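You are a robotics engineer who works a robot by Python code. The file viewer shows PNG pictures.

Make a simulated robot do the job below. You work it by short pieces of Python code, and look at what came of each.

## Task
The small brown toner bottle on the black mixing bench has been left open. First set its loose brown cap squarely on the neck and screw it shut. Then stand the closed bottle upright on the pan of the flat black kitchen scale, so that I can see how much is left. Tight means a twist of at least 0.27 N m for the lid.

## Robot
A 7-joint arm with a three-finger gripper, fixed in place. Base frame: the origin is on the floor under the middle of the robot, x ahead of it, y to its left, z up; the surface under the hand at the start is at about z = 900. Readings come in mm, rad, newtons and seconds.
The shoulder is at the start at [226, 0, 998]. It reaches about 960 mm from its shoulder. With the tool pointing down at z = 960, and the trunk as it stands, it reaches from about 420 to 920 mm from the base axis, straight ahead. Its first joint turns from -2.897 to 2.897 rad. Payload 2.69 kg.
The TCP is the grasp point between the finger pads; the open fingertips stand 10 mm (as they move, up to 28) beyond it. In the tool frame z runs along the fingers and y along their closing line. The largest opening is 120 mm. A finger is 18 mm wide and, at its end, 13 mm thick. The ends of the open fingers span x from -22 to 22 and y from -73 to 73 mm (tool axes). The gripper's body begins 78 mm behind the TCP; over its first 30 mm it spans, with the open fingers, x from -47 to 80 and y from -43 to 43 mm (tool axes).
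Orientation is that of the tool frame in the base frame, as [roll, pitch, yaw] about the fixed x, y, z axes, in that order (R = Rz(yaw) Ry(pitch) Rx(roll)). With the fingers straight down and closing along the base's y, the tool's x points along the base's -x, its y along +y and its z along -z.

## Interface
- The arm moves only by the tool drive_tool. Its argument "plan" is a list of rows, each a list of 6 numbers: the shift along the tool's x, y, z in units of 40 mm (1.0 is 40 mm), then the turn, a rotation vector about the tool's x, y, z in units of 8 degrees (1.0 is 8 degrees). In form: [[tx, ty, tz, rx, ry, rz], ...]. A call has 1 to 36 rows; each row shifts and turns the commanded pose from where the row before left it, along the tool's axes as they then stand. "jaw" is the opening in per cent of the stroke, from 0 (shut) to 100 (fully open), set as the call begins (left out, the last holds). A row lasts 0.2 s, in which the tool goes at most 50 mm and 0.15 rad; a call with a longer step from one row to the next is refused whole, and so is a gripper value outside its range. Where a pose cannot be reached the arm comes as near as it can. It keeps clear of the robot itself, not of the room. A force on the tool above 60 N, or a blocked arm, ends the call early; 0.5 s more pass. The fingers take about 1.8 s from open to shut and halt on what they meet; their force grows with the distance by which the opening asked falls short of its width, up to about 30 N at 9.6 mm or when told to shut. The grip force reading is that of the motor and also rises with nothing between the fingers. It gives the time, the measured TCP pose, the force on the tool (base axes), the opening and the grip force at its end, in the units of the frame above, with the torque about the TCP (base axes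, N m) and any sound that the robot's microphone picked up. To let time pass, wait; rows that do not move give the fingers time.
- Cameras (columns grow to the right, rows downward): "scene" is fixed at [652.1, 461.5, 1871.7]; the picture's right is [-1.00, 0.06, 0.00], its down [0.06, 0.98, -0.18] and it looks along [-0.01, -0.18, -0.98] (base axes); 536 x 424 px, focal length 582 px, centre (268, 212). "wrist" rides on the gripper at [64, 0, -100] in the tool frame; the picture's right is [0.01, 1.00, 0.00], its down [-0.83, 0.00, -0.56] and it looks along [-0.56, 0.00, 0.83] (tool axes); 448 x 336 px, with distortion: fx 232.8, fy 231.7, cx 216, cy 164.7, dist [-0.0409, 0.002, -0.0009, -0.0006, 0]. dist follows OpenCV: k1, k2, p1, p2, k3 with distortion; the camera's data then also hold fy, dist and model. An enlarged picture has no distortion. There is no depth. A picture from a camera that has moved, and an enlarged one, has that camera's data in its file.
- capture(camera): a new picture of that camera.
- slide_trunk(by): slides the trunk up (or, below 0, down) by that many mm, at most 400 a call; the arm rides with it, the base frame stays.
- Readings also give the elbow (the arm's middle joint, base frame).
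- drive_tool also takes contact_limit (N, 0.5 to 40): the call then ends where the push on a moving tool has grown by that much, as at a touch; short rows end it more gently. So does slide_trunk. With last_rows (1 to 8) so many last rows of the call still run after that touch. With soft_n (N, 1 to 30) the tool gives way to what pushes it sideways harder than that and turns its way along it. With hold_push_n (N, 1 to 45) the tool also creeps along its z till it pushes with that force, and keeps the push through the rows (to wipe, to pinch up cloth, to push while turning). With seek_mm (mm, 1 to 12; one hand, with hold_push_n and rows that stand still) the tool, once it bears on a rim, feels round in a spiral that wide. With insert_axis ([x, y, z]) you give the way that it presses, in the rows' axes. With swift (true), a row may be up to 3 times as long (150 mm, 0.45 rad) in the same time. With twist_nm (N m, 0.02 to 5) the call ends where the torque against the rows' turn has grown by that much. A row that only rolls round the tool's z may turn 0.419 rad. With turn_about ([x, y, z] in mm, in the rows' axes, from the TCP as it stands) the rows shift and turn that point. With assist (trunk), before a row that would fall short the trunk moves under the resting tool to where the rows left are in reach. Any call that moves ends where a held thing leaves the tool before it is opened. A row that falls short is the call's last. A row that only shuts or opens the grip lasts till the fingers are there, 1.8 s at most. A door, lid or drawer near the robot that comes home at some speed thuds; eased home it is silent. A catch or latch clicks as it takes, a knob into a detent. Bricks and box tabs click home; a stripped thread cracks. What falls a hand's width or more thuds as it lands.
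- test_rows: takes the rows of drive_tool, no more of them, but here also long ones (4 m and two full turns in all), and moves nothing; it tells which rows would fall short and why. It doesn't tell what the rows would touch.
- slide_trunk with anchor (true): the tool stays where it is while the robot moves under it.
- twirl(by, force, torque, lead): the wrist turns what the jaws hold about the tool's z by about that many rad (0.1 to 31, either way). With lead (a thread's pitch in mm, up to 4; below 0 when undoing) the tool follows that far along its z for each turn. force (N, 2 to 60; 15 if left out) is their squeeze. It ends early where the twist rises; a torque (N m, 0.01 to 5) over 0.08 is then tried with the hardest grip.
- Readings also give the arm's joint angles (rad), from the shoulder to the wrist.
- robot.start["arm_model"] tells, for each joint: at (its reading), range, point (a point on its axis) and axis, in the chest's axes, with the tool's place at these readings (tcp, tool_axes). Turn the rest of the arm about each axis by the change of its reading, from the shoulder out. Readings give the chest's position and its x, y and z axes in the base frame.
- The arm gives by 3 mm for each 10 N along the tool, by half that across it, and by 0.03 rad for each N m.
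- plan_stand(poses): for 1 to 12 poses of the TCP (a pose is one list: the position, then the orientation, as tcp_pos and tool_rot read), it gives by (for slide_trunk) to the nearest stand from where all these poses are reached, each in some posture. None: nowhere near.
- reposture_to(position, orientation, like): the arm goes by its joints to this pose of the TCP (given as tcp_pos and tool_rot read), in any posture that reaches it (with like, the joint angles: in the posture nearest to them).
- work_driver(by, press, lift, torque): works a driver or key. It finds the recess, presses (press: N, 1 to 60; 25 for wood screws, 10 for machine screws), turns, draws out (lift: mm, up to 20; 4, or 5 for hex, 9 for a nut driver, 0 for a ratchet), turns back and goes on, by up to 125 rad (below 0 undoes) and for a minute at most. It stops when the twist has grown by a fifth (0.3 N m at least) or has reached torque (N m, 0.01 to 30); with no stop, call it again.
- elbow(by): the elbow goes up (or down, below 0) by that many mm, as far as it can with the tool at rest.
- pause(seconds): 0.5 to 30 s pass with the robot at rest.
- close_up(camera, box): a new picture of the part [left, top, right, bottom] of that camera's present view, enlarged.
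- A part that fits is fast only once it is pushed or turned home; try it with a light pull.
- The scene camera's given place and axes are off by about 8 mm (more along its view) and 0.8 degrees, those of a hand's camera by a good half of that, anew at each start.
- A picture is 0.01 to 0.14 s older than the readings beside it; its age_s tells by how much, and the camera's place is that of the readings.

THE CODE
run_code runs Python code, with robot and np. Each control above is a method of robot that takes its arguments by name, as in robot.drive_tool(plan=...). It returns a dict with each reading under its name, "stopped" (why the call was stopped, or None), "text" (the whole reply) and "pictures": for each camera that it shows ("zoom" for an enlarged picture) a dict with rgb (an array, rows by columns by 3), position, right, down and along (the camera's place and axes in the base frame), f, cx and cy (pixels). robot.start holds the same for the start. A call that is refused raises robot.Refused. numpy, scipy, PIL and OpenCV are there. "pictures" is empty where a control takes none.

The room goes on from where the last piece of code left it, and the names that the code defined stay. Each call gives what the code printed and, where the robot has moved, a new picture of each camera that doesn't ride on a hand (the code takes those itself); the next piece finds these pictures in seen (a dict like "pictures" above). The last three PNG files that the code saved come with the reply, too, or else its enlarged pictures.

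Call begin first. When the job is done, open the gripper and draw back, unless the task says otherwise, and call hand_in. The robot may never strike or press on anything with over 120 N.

Request:
begin()

```text
The code runs in /workdir/runs/start0.
time: 0.0
tcp_pos: [494.9, -64.1, 1133.5]
tool_rot: [-3.14, 0.001, 3.139]
ft_force: [-0.5, 0.8, -0.1]
ft_torque: [0.02, -0.03, 0.0]
opening: 119.7
grip_force: 0.0
joint angles: [-1.03, 2.098, 0.754, 1.951, 0.702, 1.981, 1.796]
elbow: [401.9, 243.6, 1200.5]
trunk travel left (down, up): [-575.0, 38.0]
chest position: [125.7, -0.2, 997.8]
chest axes: [[1.0, -0.0004, 0.0], [0.0004, 1.0, 0.0], [0.0, 0.0, 1.0]]
at 0 s; pictures: scene
```

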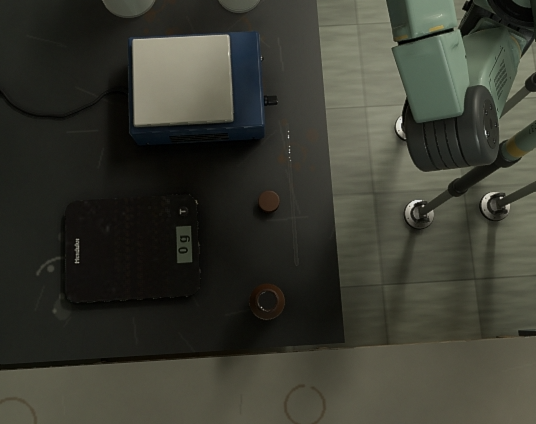

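```python
import numpy as np, cv2
from PIL import Image
print(robot.start.keys())
print(robot.start['arm_model'])
s=robot.start['pictures']['scene']
print({k:v for k,v in s.items() if k!='rgb'})
r=robot.close_up(camera='scene',box=[225,170,315,330])
z=r['pictures']['zoom']; print({k:v for k,v in z.items() if k!='rgb'}, z['rgb'].shape)
Image.fromarray(z['rgb']).save('z1.png')
r=robot.capture(camera='wrist')
w=r['pictures']['wrist']; print({k:v for k,v in w.items() if k!='rgb'})
Image.fromarray(w['rgb']).save('w1.png')
Image.fromarray(s['rgb']).resize((1072,848),Image.LANCZOS).save('s1.png')
print(r['text'])
```

```text
dict_keys(['stopped', 'text', 'time', 'tcp_pos', 'tool_rot', 'ft_force', 'ft_torque', 'opening', 'grip_force', 'joint angles', 'elbow', 'trunk travel left (down, up)', 'chest position', 'chest axes', 'pictures', 'arm_model'])
{'at': [-1.03009, 2.09736, 0.75346, 1.95163, 0.70092, 1.98043, 1.79594], 'range': [[-2.86234, 2.86234], [-1.15192, 2.16421], [-2.56563, 2.56563], [0.03491, 2.56563], [-2.86234, 2.86234], [-2.00713, 2.00713], [-3.00197, 3.00197]], 'point': [[100.0, 0.0, 100.0], [100.0, 0.0, 0.0], [148.1, 80.0, 54.3], [274.3, 243.3, 203.2], [317.5, 155.8, 273.8], [367.5, -63.1, 371.4], [367.5, -63.1, 301.4]], 'axis': [[0.0, 0.0, -1.0], [0.8573, -0.5148, 0.0], [0.445, 0.7412, 0.5026], [0.8023, -0.0806, -0.5915], [0.2039, -0.8942, 0.3985], [0.975, 0.2224, 0.0001], [0.0001, -0.0003, -1.0]], 'slides': [False, False, False, False, False, False, False], 'tcp': [367.5, -63.1, 136.0], 'tool_axes': [[-1.0, 0.0008, -0.0001], [0.0008, 1.0, -0.0003], [0.0001, -0.0003, -1.0]]}
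{'position': array([ 652.1,  461.5, 1871.7]), 'right': array([-0.9982,  0.0596,  0.    ]), 'down': array([ 0.0586,  0.9813, -0.1835]), 'along': array([-0.0109, -0.1832, -0.983 ]), 'f': 582.5, 'cx': 268.0, 'cy': 212.0, 'age_s': 0.055}
{'position': array([ 652.1,  461.5, 1871.7]), 'right': array([-0.9982,  0.0596,  0.    ]), 'down': array([ 0.0586,  0.9813, -0.1835]), 'along': array([-0.0109, -0.1832, -0.983 ]), 'f': 1543.5, 'cx': 262.7, 'cy': 111.3, 'age_s': 0.055} (424, 536, 3)
{'position': array([ 429.6,  -62.9, 1233.1]), 'right': array([-0.003 ,  1.    , -0.0025]), 'down': array([0.8313, 0.0039, 0.5557]), 'along': array([ 5.557e-01, -4.000e-04, -8.314e-01]), 'f': 232.8, 'cx': 216.0, 'cy': 164.7, 'fy': 231.7, 'dist': array([-0.0409,  0.002 , -0.0009, -0.0006,  0.    ]), 'model': 'radial', 'age_s': 0.026}
taken
at 0 s; pictures: z1.png, w1.png, s1.png
```

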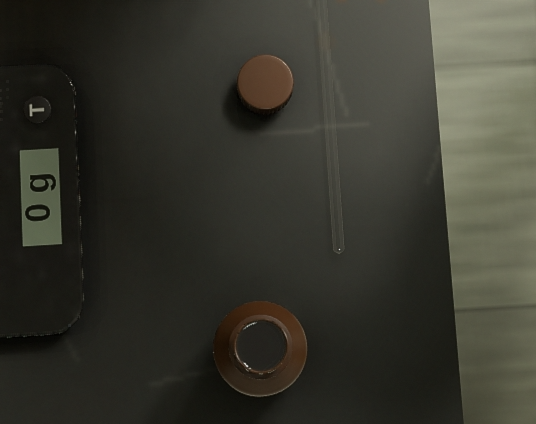

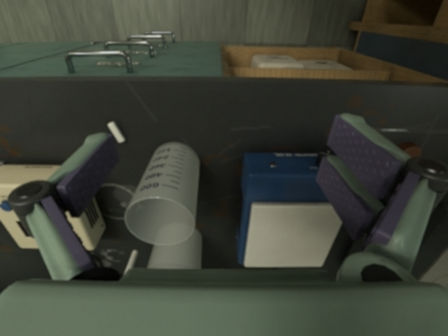

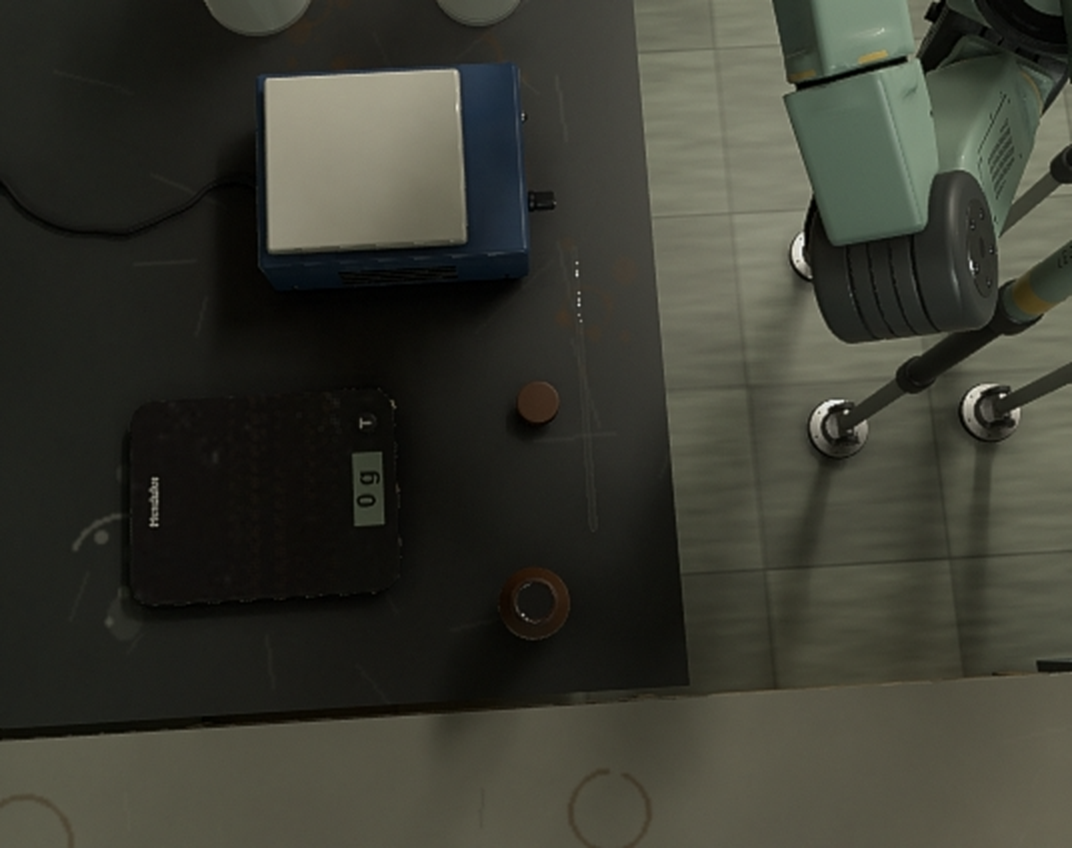

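```python
from scipy.spatial.transform import Rotation as Rot
import pickle
def RR(rpy): return Rot.from_euler('xyz',rpy).as_matrix()
def rpy(R): return Rot.from_matrix(R).as_euler('xyz')
def Rdown(yaw_deg=0.0):
    return Rot.from_euler('z',np.radians(yaw_deg)).as_matrix()@np.diag([-1.,1,-1])
last={'r':robot.start}
def note(r,p=True):
    last['r']=r
    if p: print({k:(np.round(r[k],3).tolist() if k!='stopped' else r[k]) for k in ['stopped','time','tcp_pos','tool_rot','ft_force','ft_torque','opening','grip_force','joint angles','elbow'] if k in r})
    return r
def cur():
    r=last['r']; return np.array(r['tcp_pos'],float),RR(r['tool_rot'])
def rows_to(p,R,step=30.,rstep=0.12,p0=None,R0=None,nmin=1):
    if p0 is None: p0,R0=cur()
    p=np.array(p,float)
    rv=Rot.from_matrix(R0.T@R).as_rotvec()
    n=max(nmin,int(np.ceil(np.linalg.norm(p-p0)/step)),int(np.ceil(np.linalg.norm(rv)/rstep)))
    rows=[];Rc=R0.copy()
    for i in range(n):
        d=Rc.T@((p-p0)/n)
        rows.append(list(map(float,d/40))+list(map(float,np.degrees(rv/n)/8)))
        Rc=Rc@Rot.from_rotvec(rv/n).as_matrix()
    return rows
def goto(p,R=None,step=30.,rstep=0.12,pr=True,**kw):
    if R is None: R=cur()[1]
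    rows=rows_to(p,R,step,rstep)
    assert len(rows)<=36,len(rows)
    return note(robot.drive_tool(plan=rows,**kw),pr)
def test(p,R,**kw):
    r=robot.test_rows(plan=rows_to(p,R,**kw)); print(r['text'])
def ray(cam,u,v):
    f=cam['f'];fy=cam.get('fy',f)
    if 'dist' in cam and cam['dist'] is not None:
        K=np.array([[f,0,cam['cx']],[0,fy,cam['cy']],[0,0,1]])
        x,y=cv2.undistortPoints(np.array([[[u,v]]],float),K,np.array(cam['dist'],float))[0,0]
    else: x,y=(u-cam['cx'])/f,(v-cam['cy'])/fy
    d=np.array(cam['along'])+x*np.array(cam['right'])+y*np.array(cam['down'])
    return np.array(cam['position'],float),d/np.linalg.norm(d)
def onz(cam,u,v,z):
    o,d=ray(cam,u,v); return o+d*(z-o[2])/d[2]
def proj(cam,P):
    P=np.atleast_2d(P)-cam['position']
    x=P@cam['right'];y=P@cam['down'];zz=P@cam['along']
    x=x/zz;y=y/zz
    if 'dist' in cam and cam['dist'] is not None:
        k1,k2,p1,p2,k3=cam['dist'];r2=x*x+y*y
        g=1+k1*r2+k2*r2*r2+k3*r2**3
        x,y=x*g+2*p1*x*y+p2*(r2+2*x*x),y*g+p1*(r2+2*y*y)+2*p2*x*y
    return np.c_[cam['cx']+cam['f']*x,cam['cy']+cam.get('fy',cam['f'])*y]
pics={}
def snap(name,camera='wrist',box=None,scale=1,gamma=1.0):
    if box is None: c=robot.capture(camera=camera)['pictures'][camera]
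    else: c=robot.close_up(camera=camera,box=[int(b) for b in box])['pictures']['zoom']
    c=dict(c); c['tcp']=cur(); pics[name]=c
    a=(255*(c['rgb']/255.)**gamma).astype(np.uint8)
    im=Image.fromarray(a)
    if scale!=1: im=im.resize((int(im.width*scale),int(im.height*scale)),Image.LANCZOS)
    im.save(name+'.png'); return c
S=robot.start['pictures']['scene']
print(onz(S,269,201,918),onz(S,267.5,301,980),onz(S,132,249,920))
print('rod',onz(S,297,264,903),onz(S,288,125,903))
test([600,265,1133],Rdown())
test([640,430,1133],Rdown())
for p in [[639,265,910],[650,432,990],[869,332,1010],[869,332,1060]]:
    print(p,robot.plan_stand(poses=[p+list(rpy(Rdown()))])['text'])
```

```text
[638.74160776 265.18919082 918.        ] [651.13892222 432.11411007 980.        ] [868.22345212 332.53715729 920.        ]
rod [598.43514871 371.71204608 903.        ] [597.43512815 129.28814161 903.        ]
would fall short: row 4, 5, 6, 7, 8, 9, 10, 11, 12 (row 4: the arm would meet the robot's body; short by 28.0 mm and 0.0 rad; another posture of the arm reaches the last pose; with assist the robot looks for a place from which the rows are in reach)
would fall short: row 4, 5, 6, 7, 8, 9, 10, 11, 12, 13, 14, 15, 16, 17, 18 (row 4: the arm would meet the robot's body; short by 29.0 mm and 0.0 rad; no clear posture reaches the last pose from here; it does with the tool turned by [0.262, 0.0, 0.0] rad about the base axes; with assist the robot looks for a place from which the rows are in reach)
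[639, 265, 910] by: 0.0
[650, 432, 990] by: 0.0
[869, 332, 1010] by: None
[869, 332, 1060] by: None
at 0 s; pictures: scene
```

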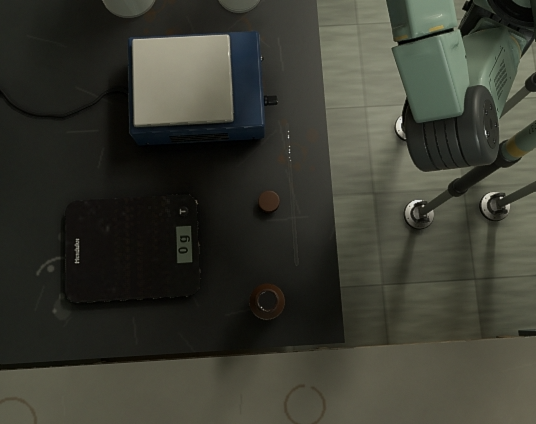

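```python
AM=robot.start['arm_model']
q0=np.array(AM['at']);PT=np.array(AM['point']);AX=np.array(AM['axis']);AX/=np.linalg.norm(AX,axis=1)[:,None]
RNG=np.array(AM['range'])
def fk(q,chest=None):
    if chest is None: chest=np.array(last['r']['chest position'])
    R=np.eye(3);t=np.zeros(3);pts=[]
    for i in range(7):
        pts.append(R@PT[i]+t+chest)
        Ri=Rot.from_rotvec(AX[i]*(q[i]-q0[i])).as_matrix()
        t=R@(PT[i]-Ri@PT[i])+t;R=R@Ri
    return R@np.array(AM['tcp'])+t+chest,R@np.array(AM['tool_axes']).T,np.array(pts)
print(fk(q0))
from scipy.optimize import least_squares
def ik(p,R,qi,w=0.01,chest=None):
    def f(q):
        P,Rq,_=fk(q,chest)
        return np.r_[(P-p)/100,Rot.from_matrix(R.T@Rq).as_rotvec(),w*(q-qi)]
    s=least_squares(f,np.clip(qi,RNG[:,0]+1e-3,RNG[:,1]-1e-3),bounds=(RNG[:,0],RNG[:,1]))
    return s.x,np.linalg.norm(s.fun[:6])
rng=np.random.default_rng(0)
for p in [[650,432,1000],[639,265,912],[620,265,1100]]:
    print(p);out=[]
    for k in range(40):
        qi=rng.uniform(RNG[:,0],RNG[:,1])
        q,e=ik(np.array(p,float),Rdown(),qi,0.002)
        if e<0.005: out.append((q,fk(q)[2][3]))
    for q,e in sorted(out,key=lambda a:a[0][0]): print(np.round(q,2),np.round(e))
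```

```text
(array([ 493.2,  -63.3, 1133.8]), array([[-1.e+00,  8.e-04,  1.e-04],
       [ 8.e-04,  1.e+00, -3.e-04],
       [-1.e-04, -3.e-04, -1.e+00]]), array([[ 2.2570e+02, -2.0000e-01,  1.0978e+03],
       [ 2.2570e+02, -2.0000e-01,  9.9780e+02],
       [ 2.7380e+02,  7.9800e+01,  1.0521e+03],
       [ 4.0000e+02,  2.4310e+02,  1.2010e+03],
       [ 4.4320e+02,  1.5560e+02,  1.2716e+03],
       [ 4.9320e+02, -6.3300e+01,  1.3692e+03],
       [ 4.9320e+02, -6.3300e+01,  1.2992e+03]]))
[650, 432, 1000]
[-1.39  2.    1.55  1.1  -1.95 -1.78  0.25] [ 319.  315. 1148.]
[-1.39  2.03  1.6   1.1  -2.   -1.75  0.26] [ 318.  311. 1157.]
[-1.39  1.95  1.47  1.1  -1.87 -1.83  0.23] [ 321.  321. 1134.]
[-1.39  2.09  1.7   1.1   1.05  1.7  -2.86] [ 318.  303. 1173.]
[-1.38  1.93  1.43  1.1   1.31  1.85 -2.92] [ 322.  323. 1128.]
[-1.37  1.87  1.35  1.1  -1.75 -1.9   0.21] [ 326.  328. 1113.]
[-1.37  2.16  1.83  1.1   0.93  1.63 -2.81] [ 320.  290. 1192.]
[-1.37  2.16  1.83  1.1   0.93  1.63 -2.81] [ 320.  290. 1192.]
[-0.25  1.77 -1.18  1.1  -1.56  2.01 -1.75] [ 557.  117. 1083.]
[-0.25  1.77 -1.18  1.1  -1.56  2.01 -1.75] [ 557.  117. 1083.]
[-0.25  1.77 -1.18  1.1   1.58 -2.01  1.39] [ 557.  117. 1083.]
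[-0.25  1.77 -1.18  1.1   1.58 -2.01  1.39] [ 557.  117. 1083.]
[-0.22  2.16 -1.83  1.1  -0.93  1.63 -1.88] [ 514.   99. 1192.]
[-0.22  1.86 -1.33  1.1  -1.4   1.91 -1.76] [ 552.  107. 1110.]
[-0.21  2.13 -1.77  1.1   2.16 -1.66  1.28] [ 520.   98. 1184.]
[-0.21  2.13 -1.77  1.1  -0.99  1.66 -1.86] [ 521.   98. 1183.]
[-0.2   1.95 -1.48  1.1  -1.26  1.82 -1.78] [ 545.  101. 1136.]
[-0.2   1.97 -1.5   1.1  -1.24  1.81 -1.79] [ 543.  100. 1140.]
[-0.2   2.05 -1.63  1.1  -1.11  1.73 -1.82] [ 532.   98. 1163.]
[639, 265, 912]
[-1.5   2.16  1.67  1.76 -2.15 -1.38 -0.17] [ 282.  297. 1196.]
[-1.49  1.83  1.4   1.76 -1.86 -1.68 -0.31] [ 289.  342. 1098.]
[-1.46  1.73  1.32  1.76  1.36  1.79  2.8 ] [ 297.  348. 1063.]
[-1.45  1.66  1.26  1.76 -1.72 -1.85 -0.35] [ 304.  350. 1041.]
[-1.43  1.63  1.24  1.76  1.44  1.89  2.79] [ 307.  351. 1031.]
[-1.39  1.52  1.14  1.76 -1.6  -2.01 -0.36] [322. 348. 994.]
[ 0.25  1.52 -1.14  1.76  1.6  -2.01  1.51] [583. -58. 994.]
[ 0.25  1.52 -1.14  1.76  1.6  -2.01  1.51] [583. -58. 994.]
[ 0.25  1.52 -1.14  1.76  1.6  -2.01  1.51] [583. -58. 994.]
[ 0.27  1.58 -1.19  1.76 -1.49  1.94 -1.64] [ 581.  -66. 1014.]
[ 0.32  1.72 -1.31  1.76  1.77 -1.8   1.48] [ 573.  -80. 1060.]
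[ 0.34  1.79 -1.36  1.76  1.83 -1.73  1.46] [ 567.  -84. 1083.]
[ 0.34  1.79 -1.37  1.76  1.83 -1.73  1.46] [ 567.  -84. 1083.]
[ 0.36  2.16 -1.67  1.76 -1.    1.38 -1.83] [ 519.  -73. 1196.]
[ 0.36  2.16 -1.67  1.76  2.14 -1.38  1.31] [ 519.  -73. 1196.]
[620, 265, 1100]
[-1.49  2.16  1.27  1.46  0.98  1.88  2.98] [ 282.  289. 1208.]
[-1.49  2.16  1.27  1.46  0.98  1.88  2.98] [ 282.  289. 1208.]
[-1.43  2.03  1.14  1.46 -2.02 -2.01 -0.24] [ 302.  309. 1169.]
[-1.43  2.03  1.14  1.46 -2.02 -2.01 -0.24] [ 302.  309. 1169.]
[-1.43  2.03  1.14  1.46 -2.02 -2.01 -0.24] [ 302.  309. 1169.]
[-1.43  2.03  1.14  1.46 -2.02 -2.01 -0.24] [ 302.  309. 1169.]
[-1.43  2.03  1.14  1.46 -2.02 -2.01 -0.24] [ 302.  309. 1169.]
[-1.43  2.03  1.14  1.46  1.12  2.01  2.9 ] [ 302.  309. 1169.]
[-1.43  2.03  1.14  1.46  1.12  2.01  2.9 ] [ 302.  309. 1169.]
[-1.43  2.03  1.14  1.46  1.12  2.01  2.9 ] [ 302.  309. 1169.]
[ 0.25  2.03 -1.14  1.46 -1.12  2.01 -1.72] [ 541.  -46. 1169.]
[ 0.25  2.03 -1.14  1.46 -1.12  2.01 -1.72] [ 541.  -46. 1169.]
[ 0.25  2.03 -1.14  1.46 -1.12  2.01 -1.72] [ 541.  -46. 1169.]
[ 0.25  2.03 -1.14  1.46  2.02 -2.01  1.42] [ 541.  -47. 1169.]
[ 0.25  2.03 -1.14  1.46 -1.11  2.   -1.72] [ 540.  -47. 1171.]
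[ 0.26  2.05 -1.16  1.46 -1.09  1.98 -1.74] [ 536.  -49. 1177.]
[ 0.28  2.09 -1.2   1.46  2.09 -1.94  1.38] [ 528.  -53. 1189.]
[ 0.31  2.16 -1.27  1.46 -0.98  1.88 -1.8 ] [ 515.  -57. 1208.]
[ 0.31  2.16 -1.27  1.46 -0.98  1.88 -1.8 ] [ 515.  -57. 1208.]
at 0 s; pictures: none, as the robot has not moved
```

```python
def path_rows(wps,step=40,rstep=0.14):
    p0,R0=cur();rows=[]
    for p,R in wps:
        rows+=rows_to(p,R,step,rstep,p0,R0);p0=np.array(p,float);R0=R
    return rows
def testp(wps,**k):
    rows=path_rows(wps,**k);print(len(rows),robot.test_rows(plan=rows)['text'])
testp([([700,-64,1133],Rdown()),([700,265,1133],Rdown())])
testp([([700,-64,1133],Rdown()),([700,265,1100],Rdown()),([639,265,912],Rdown())])
for y in [-40,40,90]:
    print(y)
    testp([([620,265,1100],Rdown(y)),([639,265,912],Rdown(y))])
testp([([495,-64,1133],Rdown(45))])
testp([([495,-64,1133],Rdown(-45))])
testp([([495,20,1133],Rdown())])
testp([([600,20,1133],Rdown())])
testp([([600,100,1133],Rdown())])
```

```text
15 would fall short: row 15 (row 15: joint 2, 6, 7 at its end (1 is at the shoulder); short by 17.0 mm and 0.0 rad; another posture of the arm reaches the last pose; with assist the robot looks for a place from which the rows are in reach)
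20 every row is in reach
-40
14 would fall short: row 4, 5, 6, 7, 8, 9 (row 4: the arm would meet the robot's body; short by 39.0 mm and 0.07 rad; another posture of the arm reaches the last pose; with assist the robot looks for a place from which the rows are in reach)
40
14 would fall short: row 4, 5, 6, 7, 8, 9 (row 4: the arm would meet the robot's body; short by 38.0 mm and 0.07 rad; another posture of the arm reaches the last pose; with assist the robot looks for a place from which the rows are in reach)
90
17 would fall short: row 5, 6, 7, 8 (row 5: the arm would meet the robot's body; short by 28.0 mm and 0.122 rad; another posture of the arm reaches the last pose; with assist the robot looks for a place from which the rows are in reach)
6 every row is in reach
6 every row is in reach
3 would fall short: row 3 (row 3: the arm would meet the robot's body; short by 13.0 mm and 0.0 rad; another posture of the arm reaches the last pose; with assist the robot looks for a place from which the rows are in reach)
4 every row is in reach
5 would fall short: row 4, 5 (row 4: the arm would meet the robot's body; short by 30.0 mm and 0.0 rad; another posture of the arm reaches the last pose; with assist the robot looks for a place from which the rows are in reach)
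at 0 s; pictures: scene
```

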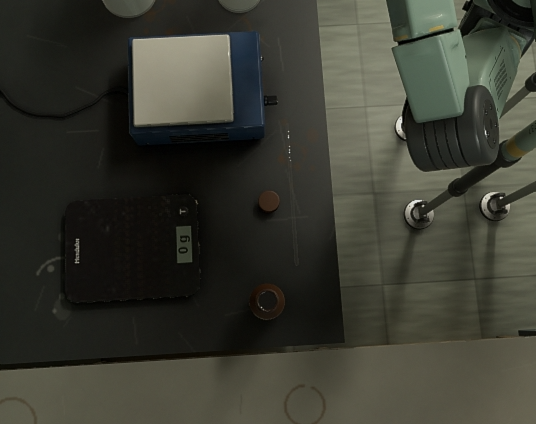

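```python
wps=[([700,-64,1140],Rdown(10)),([700,150,1135],Rdown(45)),([680,260,1090],Rdown(90))]
rows=path_rows(wps,step=30,rstep=0.12)
t=robot.test_rows(plan=rows)['text'];print(len(rows),t)
if 'every row' in t:
    note(robot.drive_tool(plan=rows))
    snap('a1',scale=2,gamma=0.7)
```

```text
22 every row is in reach
{'stopped': None, 'time': 4.9, 'tcp_pos': [678.3, 262.7, 1091.8], 'tool_rot': [-3.139, -0.001, -1.568], 'ft_force': [-0.1, 0.3, -0.3], 'ft_torque': [-0.04, 0.0, -0.03], 'opening': 119.7, 'grip_force': 0.0, 'joint angles': [-1.274, 2.063, 1.274, 1.297, 1.143, 1.957, 1.386], 'elbow': [350.4, 288.8, 1175.9]}
at 5 s; pictures: scene, a1.png
```

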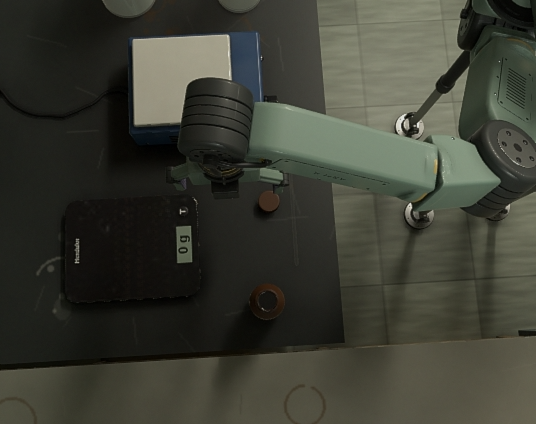

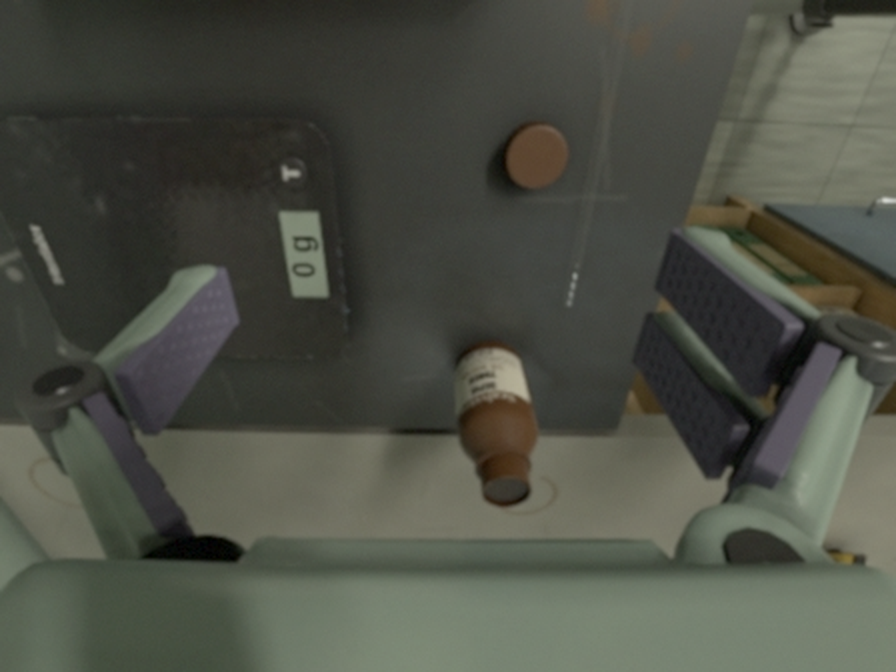

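```python
c=snap('a1b',box=[195,160,305,265],gamma=0.7)
c=snap('a1c',box=[235,50,305,105],gamma=0.7)
c=snap('s_b',camera='scene',box=[225,268,313,336],gamma=0.6)
def tri(rays):
    A=np.zeros((3,3));b=np.zeros(3)
    for o,d in rays:
        M=np.eye(3)-np.outer(d,d);A+=M;b+=M@o
    P=np.linalg.solve(A,b)
    return P,[round(float(np.linalg.norm(np.cross(P-o,d))),2) for o,d in rays]
print(tri([ray(pics['a1'],253,244.5),ray(S,267.5,299.5)]))
print(onz(pics['a1'],268.3,78,920))
for k in ['a1b','a1c']: print({a:b for a,b in pics[k].items() if a!='rgb'},pics[k]['rgb'].shape)
```

```text
(array([ 641.41184173,  429.29786083, 1016.13945227]), [9.81, 9.81])
[618.41361164 260.32691532 920.        ]
{'position': array([ 677.3,  197.8, 1190.1]), 'right': array([-1.    , -0.0096, -0.0018]), 'down': array([-0.009 ,  0.831 ,  0.5563]), 'along': array([-0.0039,  0.5563, -0.831 ]), 'f': 723.4, 'cx': 116.3, 'cy': 14.5, 'age_s': 0.04, 'tcp': (array([ 678.3,  262.7, 1091.8]), array([[ 2.79632175e-03, -9.99992722e-01,  2.59543686e-03],
       [-9.99995590e-01, -2.79890639e-03, -9.92742674e-04],
       [ 9.99999833e-04, -2.59264939e-03, -9.99996139e-01]]))} (333, 448, 3)
{'position': array([ 677.3,  197.8, 1190.1]), 'right': array([-1.    , -0.0096, -0.0018]), 'down': array([-0.009 ,  0.831 ,  0.5563]), 'along': array([-0.0039,  0.5563, -0.831 ]), 'f': 1361.9, 'cx': -96.5, 'cy': 684.5, 'age_s': 0.04, 'tcp': (array([ 678.3,  262.7, 1091.8]), array([[ 2.79632175e-03, -9.99992722e-01,  2.59543686e-03],
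       [-9.99995590e-01, -2.79890639e-03, -9.92742674e-04],
       [ 9.99999833e-04, -2.59264939e-03, -9.99996139e-01]]))} (333, 448, 3)
at 5 s; pictures: a1b.png, a1c.png, s_b.png
```

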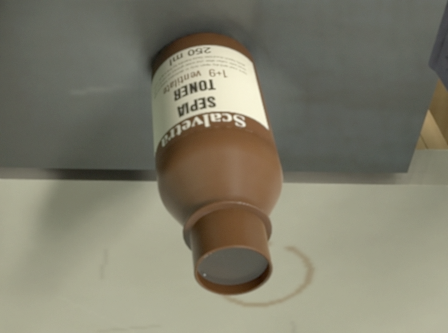

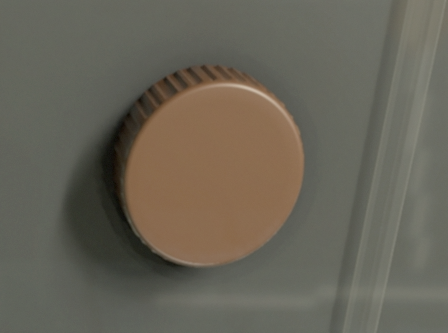

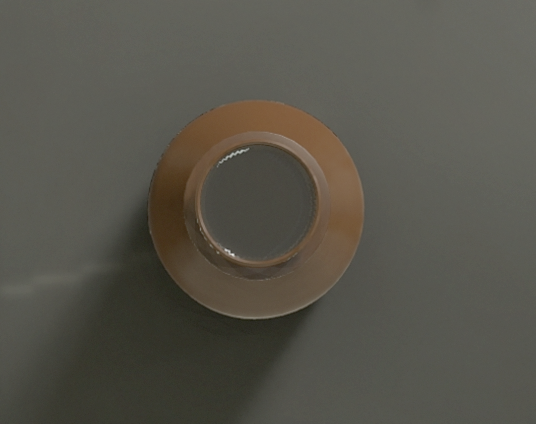

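```python
def box_for(P,half,cam=None):
    if cam is None: cam=robot.capture(camera='wrist')['pictures']['wrist']
    u,v=proj(cam,np.array(P,float))[0]
    hw=half*4/3
    l=np.clip(u-hw,0,448-2*hw);t=np.clip(v-half,0,336-2*half)
    return [l,t,l+2*hw,t+2*half],(u,v)
CAP=np.array([620,260,920.]);MOUTH=np.array([632,429,1018.])
def view(name,p,R,go=True):
    rows=rows_to(p,R)
    t=robot.test_rows(plan=rows)['text']
    if 'every row' not in t: print(name,t);return False
    note(robot.drive_tool(plan=rows+[[0]*6]*2))
    w=snap(name,gamma=0.7)
    for nm,P,h in [('c',CAP,33),('m',MOUTH,45)]:
        b,(u,v)=box_for(P,h,w)
        if 5<u<443 and 5<v<275: snap(name+nm,box=b,gamma=0.7)
    return True
def sheet(names,fn='sheet.png',cols=3,gamma=0.7):
    ims=[]
    for n in names:
        a=pics[n]['rgb'] if isinstance(n,str) and n in pics else (n if not isinstance(n,str) else np.zeros((336,448,3),np.uint8))
        a=(255*(a/255.)**gamma).astype(np.uint8)
        b=np.zeros((336,448,3),np.uint8);b[:min(336,a.shape[0]),:min(448,a.shape[1])]=a[:336,:448];ims.append(b)
    while len(ims)%cols: ims.append(np.zeros((336,448,3),np.uint8))
    Image.fromarray(np.vstack([np.hstack(ims[i:i+cols]) for i in range(0,len(ims),cols)])).save(fn)
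view('a2',[660,345,1085],Rdown(135))
view('a3',[660,345,1085],Rdown(190))
view('a4',[650,390,1085],Rdown(265))
sheet([a+b for a in ['a2','a3','a4'] for b in ['','c','m']])
```

```text
{'stopped': None, 'time': 6.8, 'tcp_pos': [659.7, 344.0, 1083.2], 'tool_rot': [3.137, 0.0, -0.787], 'ft_force': [-0.3, 0.6, 0.0], 'ft_torque': [0.01, 0.03, 0.03], 'opening': 119.7, 'grip_force': 0.0, 'joint angles': [-1.328, 2.025, 1.297, 1.166, 1.227, 1.981, 0.815], 'elbow': [334.8, 302.4, 1164.7]}
{'stopped': None, 'time': 9.1, 'tcp_pos': [659.7, 344.9, 1086.3], 'tool_rot': [-3.136, 0.004, 0.177], 'ft_force': [-0.5, -0.6, 0.0], 'ft_torque': [0.01, -0.02, -0.04], 'opening': 119.7, 'grip_force': 0.1, 'joint angles': [-1.325, 2.019, 1.285, 1.164, 1.244, 1.991, -0.15], 'elbow': [338.8, 300.3, 1162.1]}
{'stopped': None, 'time': 11.8, 'tcp_pos': [650.9, 390.5, 1084.7], 'tool_rot': [-3.141, -0.001, 1.48], 'ft_force': [-0.3, 0.0, 0.0], 'ft_torque': [0.0, 0.01, -0.01], 'opening': 119.7, 'grip_force': 0.1, 'joint angles': [-1.328, 2.025, 1.33, 1.038, 1.269, 1.99, -1.311], 'elbow': [334.7, 301.3, 1162.1]}
at 12 s; pictures: scene, a4c.png, a4m.png, sheet.png
```

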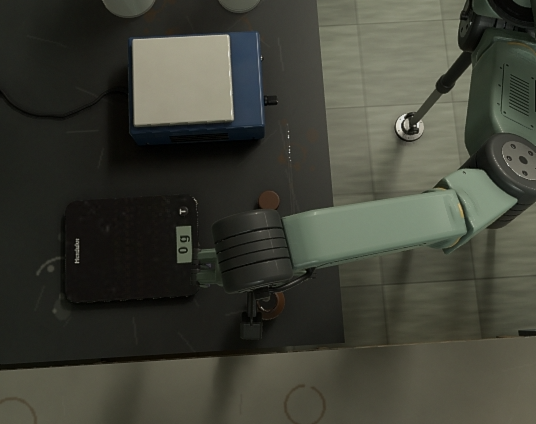

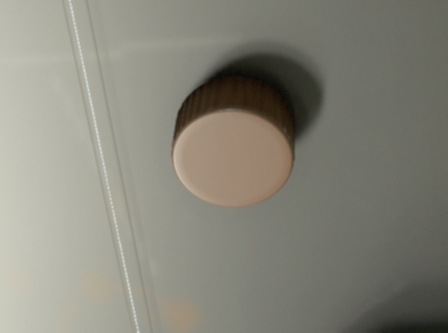

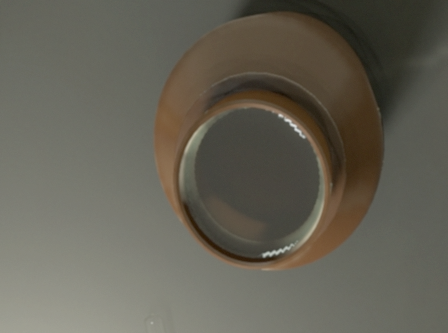

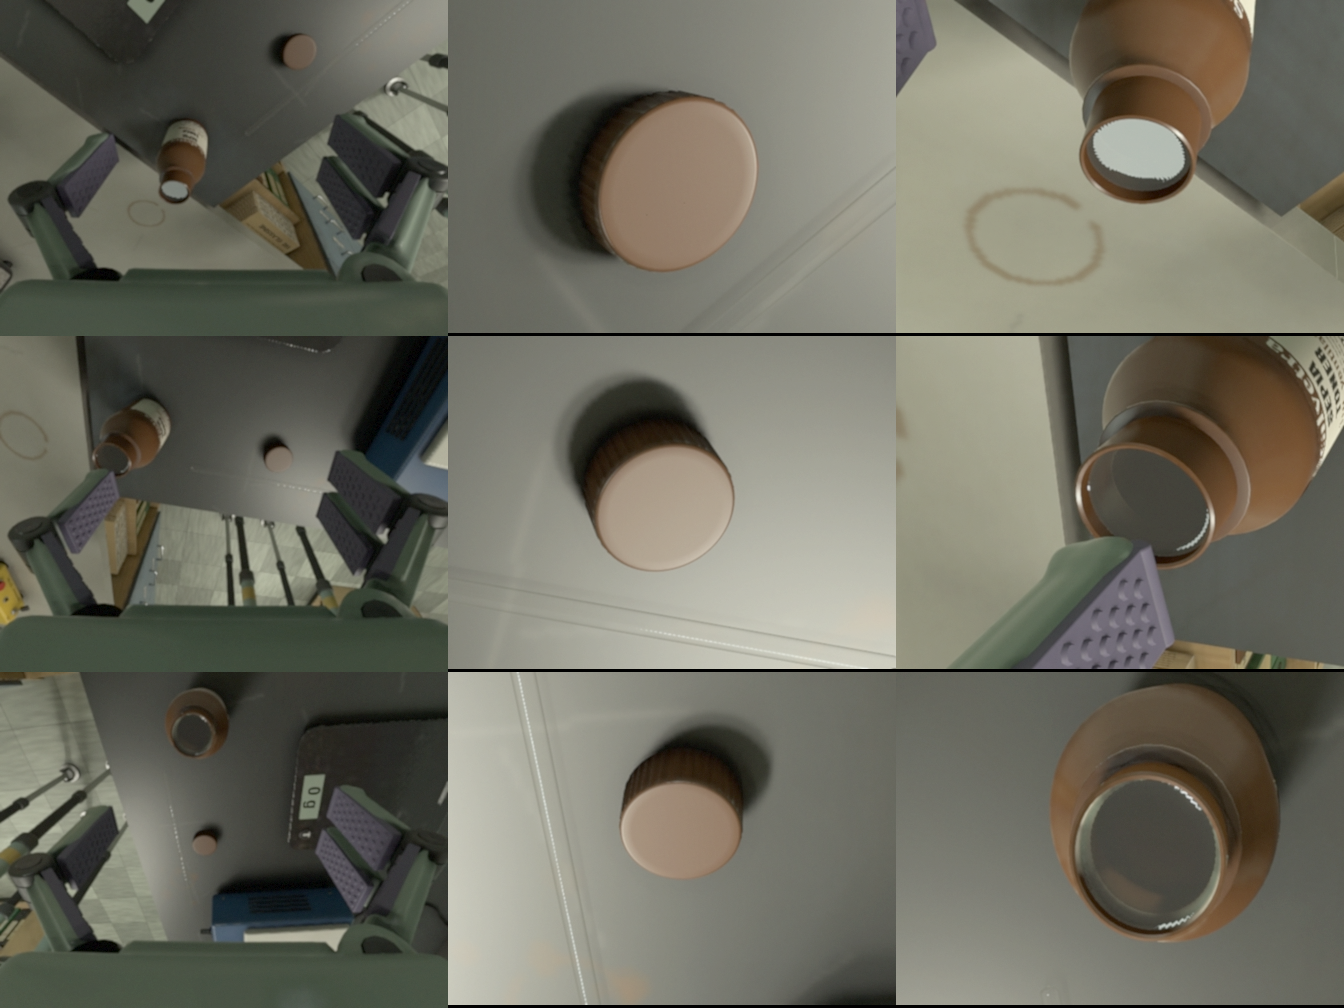

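```python
obs={'c':{'a1c':(125,304,83,266),'a2c':(149,309,96,271),'a3c':(146,286,109,235),'a4c':(173,294,109,207)},
     'm':{'a1b':(193,272,245,295),'a2m':(183,300,115,203),'a3m':(180,320,107,233),'a4m':(173,333,98,270)}}
for k in obs: print(k,tri([ray(pics[n],(b[0]+b[1])/2,(b[2]+b[3])/2) for n,b in obs[k].items()]))
def corr(cam,e):
    c=dict(cam);B=np.c_[cam['right'],cam['down'],cam['along']]
    B2=B@Rot.from_rotvec(e[3:6]).as_matrix()
    c['position']=np.array(cam['position'])+B@e[:3];c['right'],c['down'],c['along']=B2.T
    return c
TH=np.linspace(0,2*np.pi,120,endpoint=False)
def circ(P,r,th=TH): return np.array(P)+r*np.c_[np.cos(th),np.sin(th),0*th]
def bb(cam,P,r):
    uv=proj(cam,circ(P,r));return np.array([uv[:,0].min(),uv[:,0].max(),uv[:,1].min(),uv[:,1].max()])
def res(x):
    e=x[:6];out=[e[:3]/4,e[3:]/0.008]
    for i,k in enumerate(obs):
        P=x[6+4*i:9+4*i];r=x[9+4*i]
        for n,b in obs[k].items():
            c=corr(pics[n],e);sc=np.linalg.norm(P-c['position'])/c['f']
            out.append((bb(c,P,r)-b)*sc/0.6)
    return np.concatenate(out)
s=least_squares(res,np.r_[np.zeros(6),CAP,17,MOUTH,15]);print(np.round(s.x,3));print(np.round(s.fun[6:].reshape(-1,4)*0.6,2))
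print(np.round(np.sqrt(np.diag(np.linalg.inv(s.jac.T@s.jac))),3))
E=s.x[:6]
```

```text
c (array([619.1740218 , 261.11662261, 918.81644052]), [1.56, 2.07, 0.22, 3.75])
m (array([ 633.53486647,  425.11836996, 1019.00330554]), [1.48, 2.2, 0.74, 3.5])
[-3.130000e+00 -9.740000e-01 -2.917000e+00 -2.000000e-03  2.000000e-03
 -2.000000e-03  6.190070e+02  2.610910e+02  9.164090e+02  1.734000e+01
  6.335850e+02  4.276670e+02  1.019024e+03  1.492500e+01]
[[ 0.32  0.39  0.05  0.38]
 [-0.76 -0.69  0.48  0.11]
 [ 1.47  1.26 -0.82 -0.43]
 [-0.86 -0.93  0.1  -0.08]
 [ 0.25  0.38 -0.19 -0.2 ]
 [-0.68 -0.77  0.39  0.46]
 [ 0.32  0.57 -0.32 -0.11]
 [-0.08 -0.28  0.22 -0.08]]
[8.480e-01 2.336e+00 3.330e+00 3.000e-03 3.000e-03 3.000e-03 3.790e-01
 4.720e-01 4.313e+00 1.690e-01 4.280e-01 5.380e-01 4.091e+00 1.690e-01]
at 12 s; pictures: none, as the robot has not moved
```

```python
wps=[([665,290,1080],Rdown(180)),([665,290,960],Rdown(180))]
rows=path_rows(wps,step=30,rstep=0.12)
t=robot.test_rows(plan=rows)['text'];print(len(rows),t)
if 'every row' in t:
    note(robot.drive_tool(plan=rows+[[0]*6]*2,jaw=28))
    snap('b1',scale=2,gamma=0.7)
    print(last['r']['text'])
```

```text
17 every row is in reach
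{'stopped': None, 'time': 15.7, 'tcp_pos': [665.9, 290.1, 959.3], 'tool_rot': [3.138, -0.005, 0.004], 'ft_force': [-0.4, 0.0, -0.2], 'ft_torque': [-0.05, -0.03, 0.0], 'opening': 33.7, 'grip_force': 0.0, 'joint angles': [-1.403, 1.848, 1.335, 1.56, 1.288, 1.794, -0.227], 'elbow': [316.2, 333.0, 1103.4]}
time: 15.7
tcp_pos: [665.9, 290.1, 959.3]
tool_rot: [3.138, -0.005, 0.004]
ft_force: [-0.4, 0.0, -0.2]
mean force: [0.49, 0.11, -0.81]
ft_torque: [-0.05, -0.03, 0.0]
opening: 33.7
grip_force: 0.0
joint angles: [-1.403, 1.848, 1.335, 1.56, 1.288, 1.794, -0.227]
elbow: [316.2, 333.0, 1103.4]
joints allow a turn about the tool's z of: [3.142, -1.571]
trunk travel left (down, up): [-575.0, 38.0]
chest position: [127.2, -0.6, 996.2]
chest axes: [[1.0, 0.0, 0.0002], [0.0, 1.0, 0.0001], [-0.0002, -0.0001, 1.0]]
at 16 s; pictures: scene, b1.png
```

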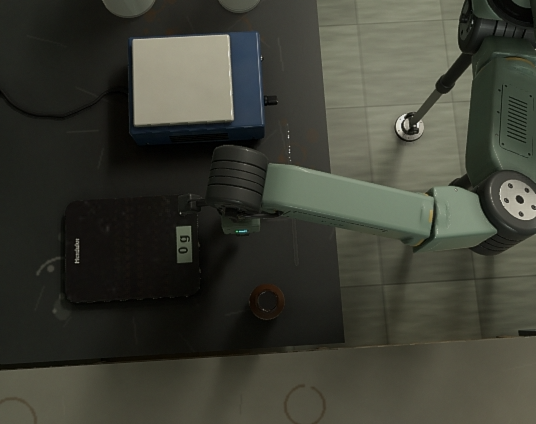

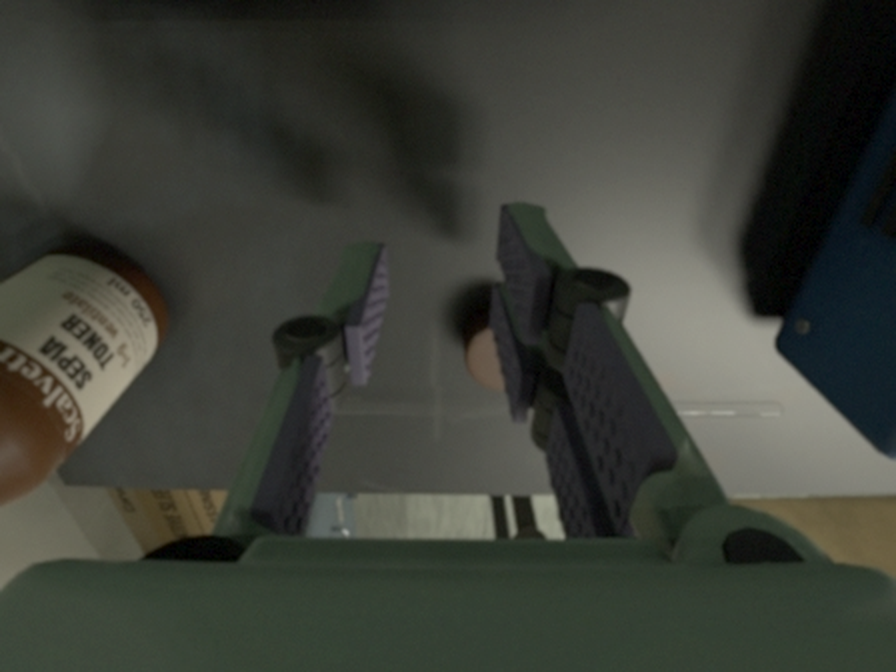

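```python
goto([665,290,936],Rdown(180),step=12)
snap('b2',gamma=0.7)
r=goto([665,290,912],Rdown(180),step=1.0,contact_limit=3)
print(r['text'])
r=note(robot.pause(seconds=0.6));print(r['text'])
snap('b3',scale=2,gamma=0.7)
```

```text
{'stopped': None, 'time': 16.5, 'tcp_pos': [665.1, 289.6, 937.0], 'tool_rot': [3.138, -0.005, 0.004], 'ft_force': [-0.3, 0.8, 0.5], 'ft_torque': [-0.02, 0.03, 0.02], 'opening': 33.7, 'grip_force': 0.0, 'joint angles': [-1.414, 1.819, 1.36, 1.595, 1.311, 1.765, -0.237], 'elbow': [314.7, 334.6, 1093.8]}
{'stopped': "stopped in row 11: the force on the tool changed by as much as was asked; the commanded pose now lies on the row's line, as far along as the tool got", 'time': 19.2, 'tcp_pos': [663.9, 289.7, 928.8], 'tool_rot': [-3.135, 0.002, 0.004], 'ft_force': [-0.3, -0.1, 0.0], 'ft_torque': [0.01, 0.0, -0.04], 'opening': 33.7, 'grip_force': 0.0, 'joint angles': [-1.414, 1.813, 1.374, 1.606, 1.323, 1.758, -0.243], 'elbow': [314.1, 338.2, 1089.6]}
time: 19.2
tcp_pos: [663.9, 289.7, 928.8]
tool_rot: [-3.135, 0.002, 0.004]
ft_force: [-0.3, -0.1, 0.0]
ft_torque: [0.01, 0.0, -0.04]
opening: 33.7
grip_force: 0.0
joint angles: [-1.414, 1.813, 1.374, 1.606, 1.323, 1.758, -0.243]
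elbow: [314.1, 338.2, 1089.6]
joints allow a turn about the tool's z of: [3.142, -2.094]
trunk travel left (down, up): [-574.0, 39.0]
chest position: [127.3, -0.5, 996.1]
chest axes: [[1.0, 0.0, 0.0], [0.0, 1.0, 0.0], [0.0, 0.0, 1.0]]
stopped in row 11: the force on the tool changed by as much as was asked; the commanded pose now lies on the row's line, as far along as the tool got
{'stopped': None, 'time': 19.8, 'tcp_pos': [663.9, 289.7, 928.8], 'tool_rot': [-3.135, 0.003, 0.004], 'ft_force': [0.7, -0.5, 0.6], 'ft_torque': [-0.02, -0.01, 0.02], 'opening': 33.7, 'grip_force': 0.0, 'joint angles': [-1.414, 1.813, 1.374, 1.607, 1.323, 1.758, -0.243], 'elbow': [314.1, 338.2, 1089.6]}
time: 19.8
tcp_pos: [663.9, 289.7, 928.8]
tool_rot: [-3.135, 0.003, 0.004]
ft_force: [0.7, -0.5, 0.6]
mean force: [0.42, -0.28, 0.54]
ft_torque: [-0.02, -0.01, 0.02]
opening: 33.7
grip_force: 0.0
joint angles: [-1.414, 1.813, 1.374, 1.607, 1.323, 1.758, -0.243]
elbow: [314.1, 338.2, 1089.6]
trunk travel left (down, up): [-574.0, 39.0]
chest position: [127.3, -0.5, 996.1]
chest axes: [[1.0, 0.0, 0.0], [0.0, 1.0, 0.0], [0.0, 0.0, 1.0]]
at 20 s; pictures: scene, b2.png, b3.png
```

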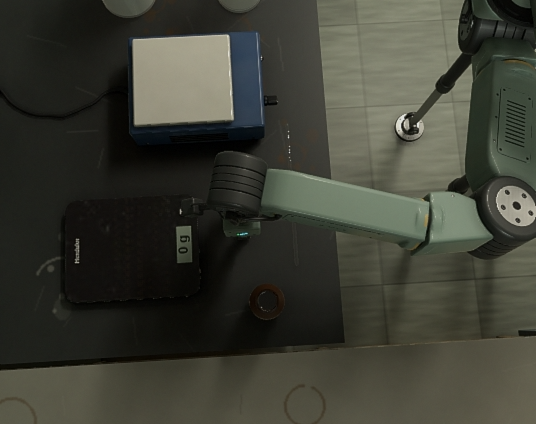

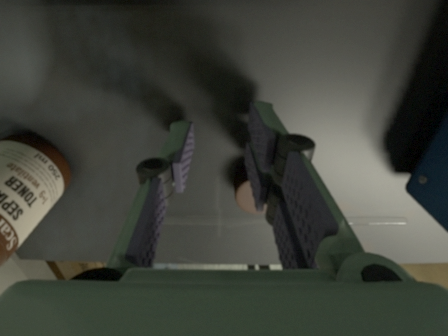

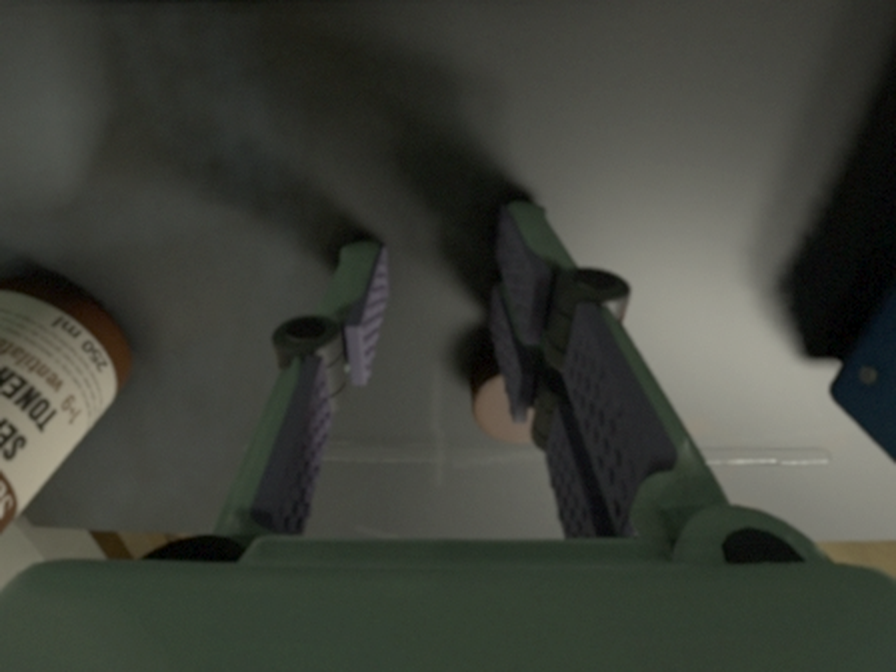

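```python
def mean_force(r):
    return np.array(r.get('mean force',r['ft_force']))
def step_base(d,n=1,still=3,pr=True,**kw):
    p,R=cur();t=R.T@np.array(d,float)/n/40
    r=note(robot.drive_tool(plan=[list(map(float,t))+[0,0,0]]*n+[[0]*6]*still,**kw),False)
    if pr: print(r['stopped'],r['tcp_pos'],r['tool_rot'],'F',r.get('mean force'),r['ft_force'],'T',r['ft_torque'],r['opening'],r['grip_force'])
    return r
for i in range(2): step_base([0,0,-1.0])
step_base([0,0,35],n=3)
goto([619,261,962],Rdown(180),step=15,jaw=50)
step_base([0,0,0],still=3)
w=snap('c1',scale=2,gamma=0.7)
b,_=box_for(CAP,40,w);snap('c1c',box=b,gamma=0.7)
```

```text
None [664.0, 289.8, 928.7] [-3.139, 0.001, -0.002] F [0.18, 0.6, 2.29] [0.7, 0.1, 2.9] T [-0.08, 0.0, 0.05] 33.7 0.1
None [664.0, 289.8, 928.6] [-3.14, 0.001, -0.004] F [0.58, 0.68, 4.63] [0.8, -0.2, 4.6] T [-0.08, 0.0, 0.02] 33.7 0.1
None [662.7, 288.8, 962.4] [-3.136, 0.002, -0.004] F [-0.02, -0.01, -0.09] [-0.6, 0.4, 0.3] T [0.02, 0.03, 0.01] 33.7 0.1
{'stopped': None, 'time': 24.2, 'tcp_pos': [619.0, 261.4, 959.9], 'tool_rot': [3.141, -0.003, 0.003], 'ft_force': [-0.7, 0.5, 0.2], 'ft_torque': [0.0, -0.01, 0.02], 'opening': 60.3, 'grip_force': 0.1, 'joint angles': [-1.52, 1.852, 1.279, 1.768, 1.232, 1.785, -0.332], 'elbow': [277.1, 341.2, 1110.1]}
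None [619.5, 261.4, 959.8] [3.139, 0.0, 0.005] F [-0.37, -0.06, -0.01] [0.6, 0.2, -0.2] T [-0.03, -0.01, -0.01] 60.3 0.1
at 25 s; pictures: scene, c1.png, c1c.png
```

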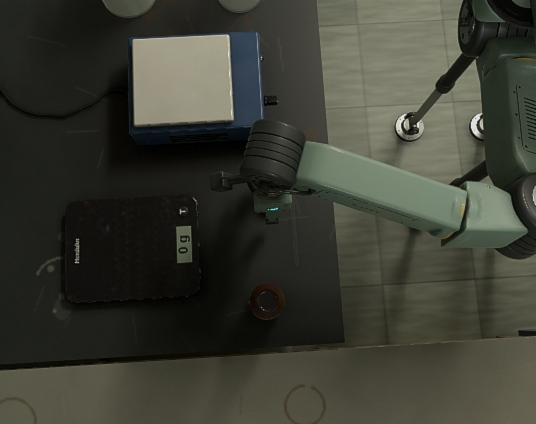

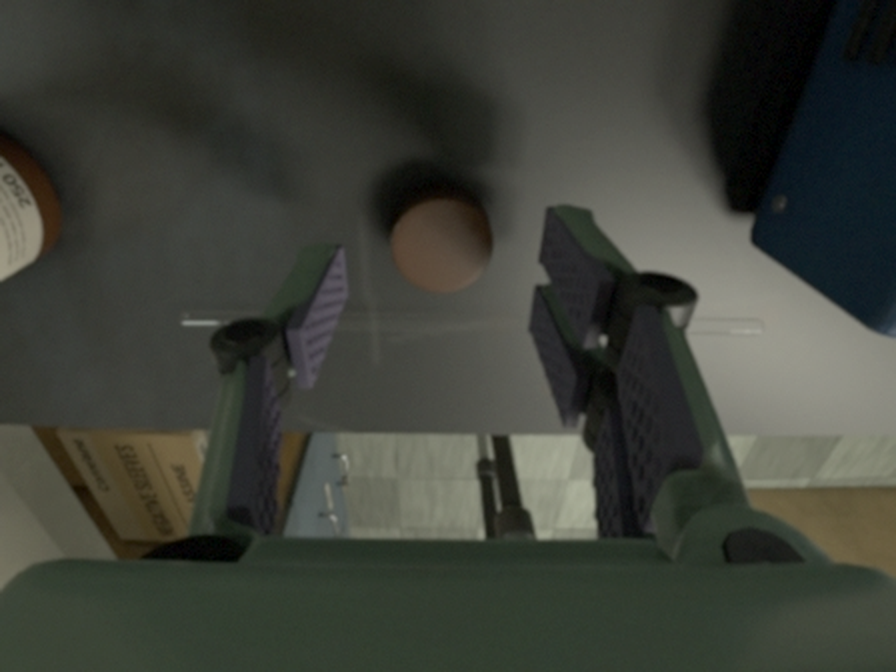

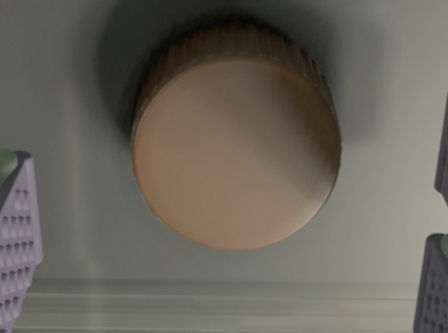

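```python
for nm,y in [('c2',100),('c3',270)]:
    goto([619,261,962],Rdown(y),rstep=0.14)
    step_base([0,0,0],still=3)
    w=snap(nm,gamma=0.7)
    b,_=box_for(CAP,40,w);snap(nm+'c',box=b,gamma=0.7)
goto([619,261,962],Rdown(180),rstep=0.14)
step_base([0,0,0],still=3)
w=snap('c4',gamma=0.7)
b,_=box_for(CAP,40,w);snap('c4c',box=b,gamma=0.7)
sheet(['c2','c3','c4','c2c','c3c','c4c'])
```

```text
{'stopped': None, 'time': 27.8, 'tcp_pos': [619.7, 260.3, 962.6], 'tool_rot': [-3.141, 0.0, -1.396], 'ft_force': [-0.1, -0.6, 0.0], 'ft_torque': [-0.01, 0.0, 0.01], 'opening': 60.3, 'grip_force': 0.1, 'joint angles': [-1.515, 1.864, 1.285, 1.756, 1.222, 1.785, 1.075], 'elbow': [278.4, 337.5, 1112.1]}
None [619.8, 260.3, 962.4] [-3.141, 0.0, -1.398] F [0.05, 0.06, -0.03] [-0.2, -0.2, -0.7] T [0.01, -0.02, 0.03] 60.3 0.1
{'stopped': None, 'time': 33.5, 'tcp_pos': [620.3, 260.4, 963.4], 'tool_rot': [3.141, 0.0, 1.575], 'ft_force': [0.4, 0.4, -0.2], 'ft_torque': [0.01, -0.02, 0.01], 'opening': 60.3, 'grip_force': 0.0, 'joint angles': [-1.541, 1.962, 1.36, 1.759, 1.147, 1.689, -1.859], 'elbow': [270.1, 329.3, 1141.1]}
None [620.0, 260.3, 963.5] [3.141, -0.001, 1.572] F [0.03, -0.13, -0.03] [0.2, 0.2, 0.3] T [0.02, -0.04, 0.04] 60.3 0.1
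{'stopped': None, 'time': 37.1, 'tcp_pos': [618.8, 260.8, 963.7], 'tool_rot': [3.14, 0.001, -0.008], 'ft_force': [-0.4, 0.6, 0.1], 'ft_torque': [0.03, 0.0, 0.0], 'opening': 60.3, 'grip_force': 0.0, 'joint angles': [-1.517, 1.854, 1.276, 1.758, 1.227, 1.794, -0.316], 'elbow': [278.0, 339.7, 1106.5]}
None [618.9, 260.8, 963.5] [3.14, 0.0, -0.003] F [-0.31, 0.09, -0.02] [-0.4, 0.7, -0.1] T [-0.03, -0.04, -0.01] 60.3 0.2
at 38 s; pictures: scene, c4.png, c4c.png, sheet.png
```

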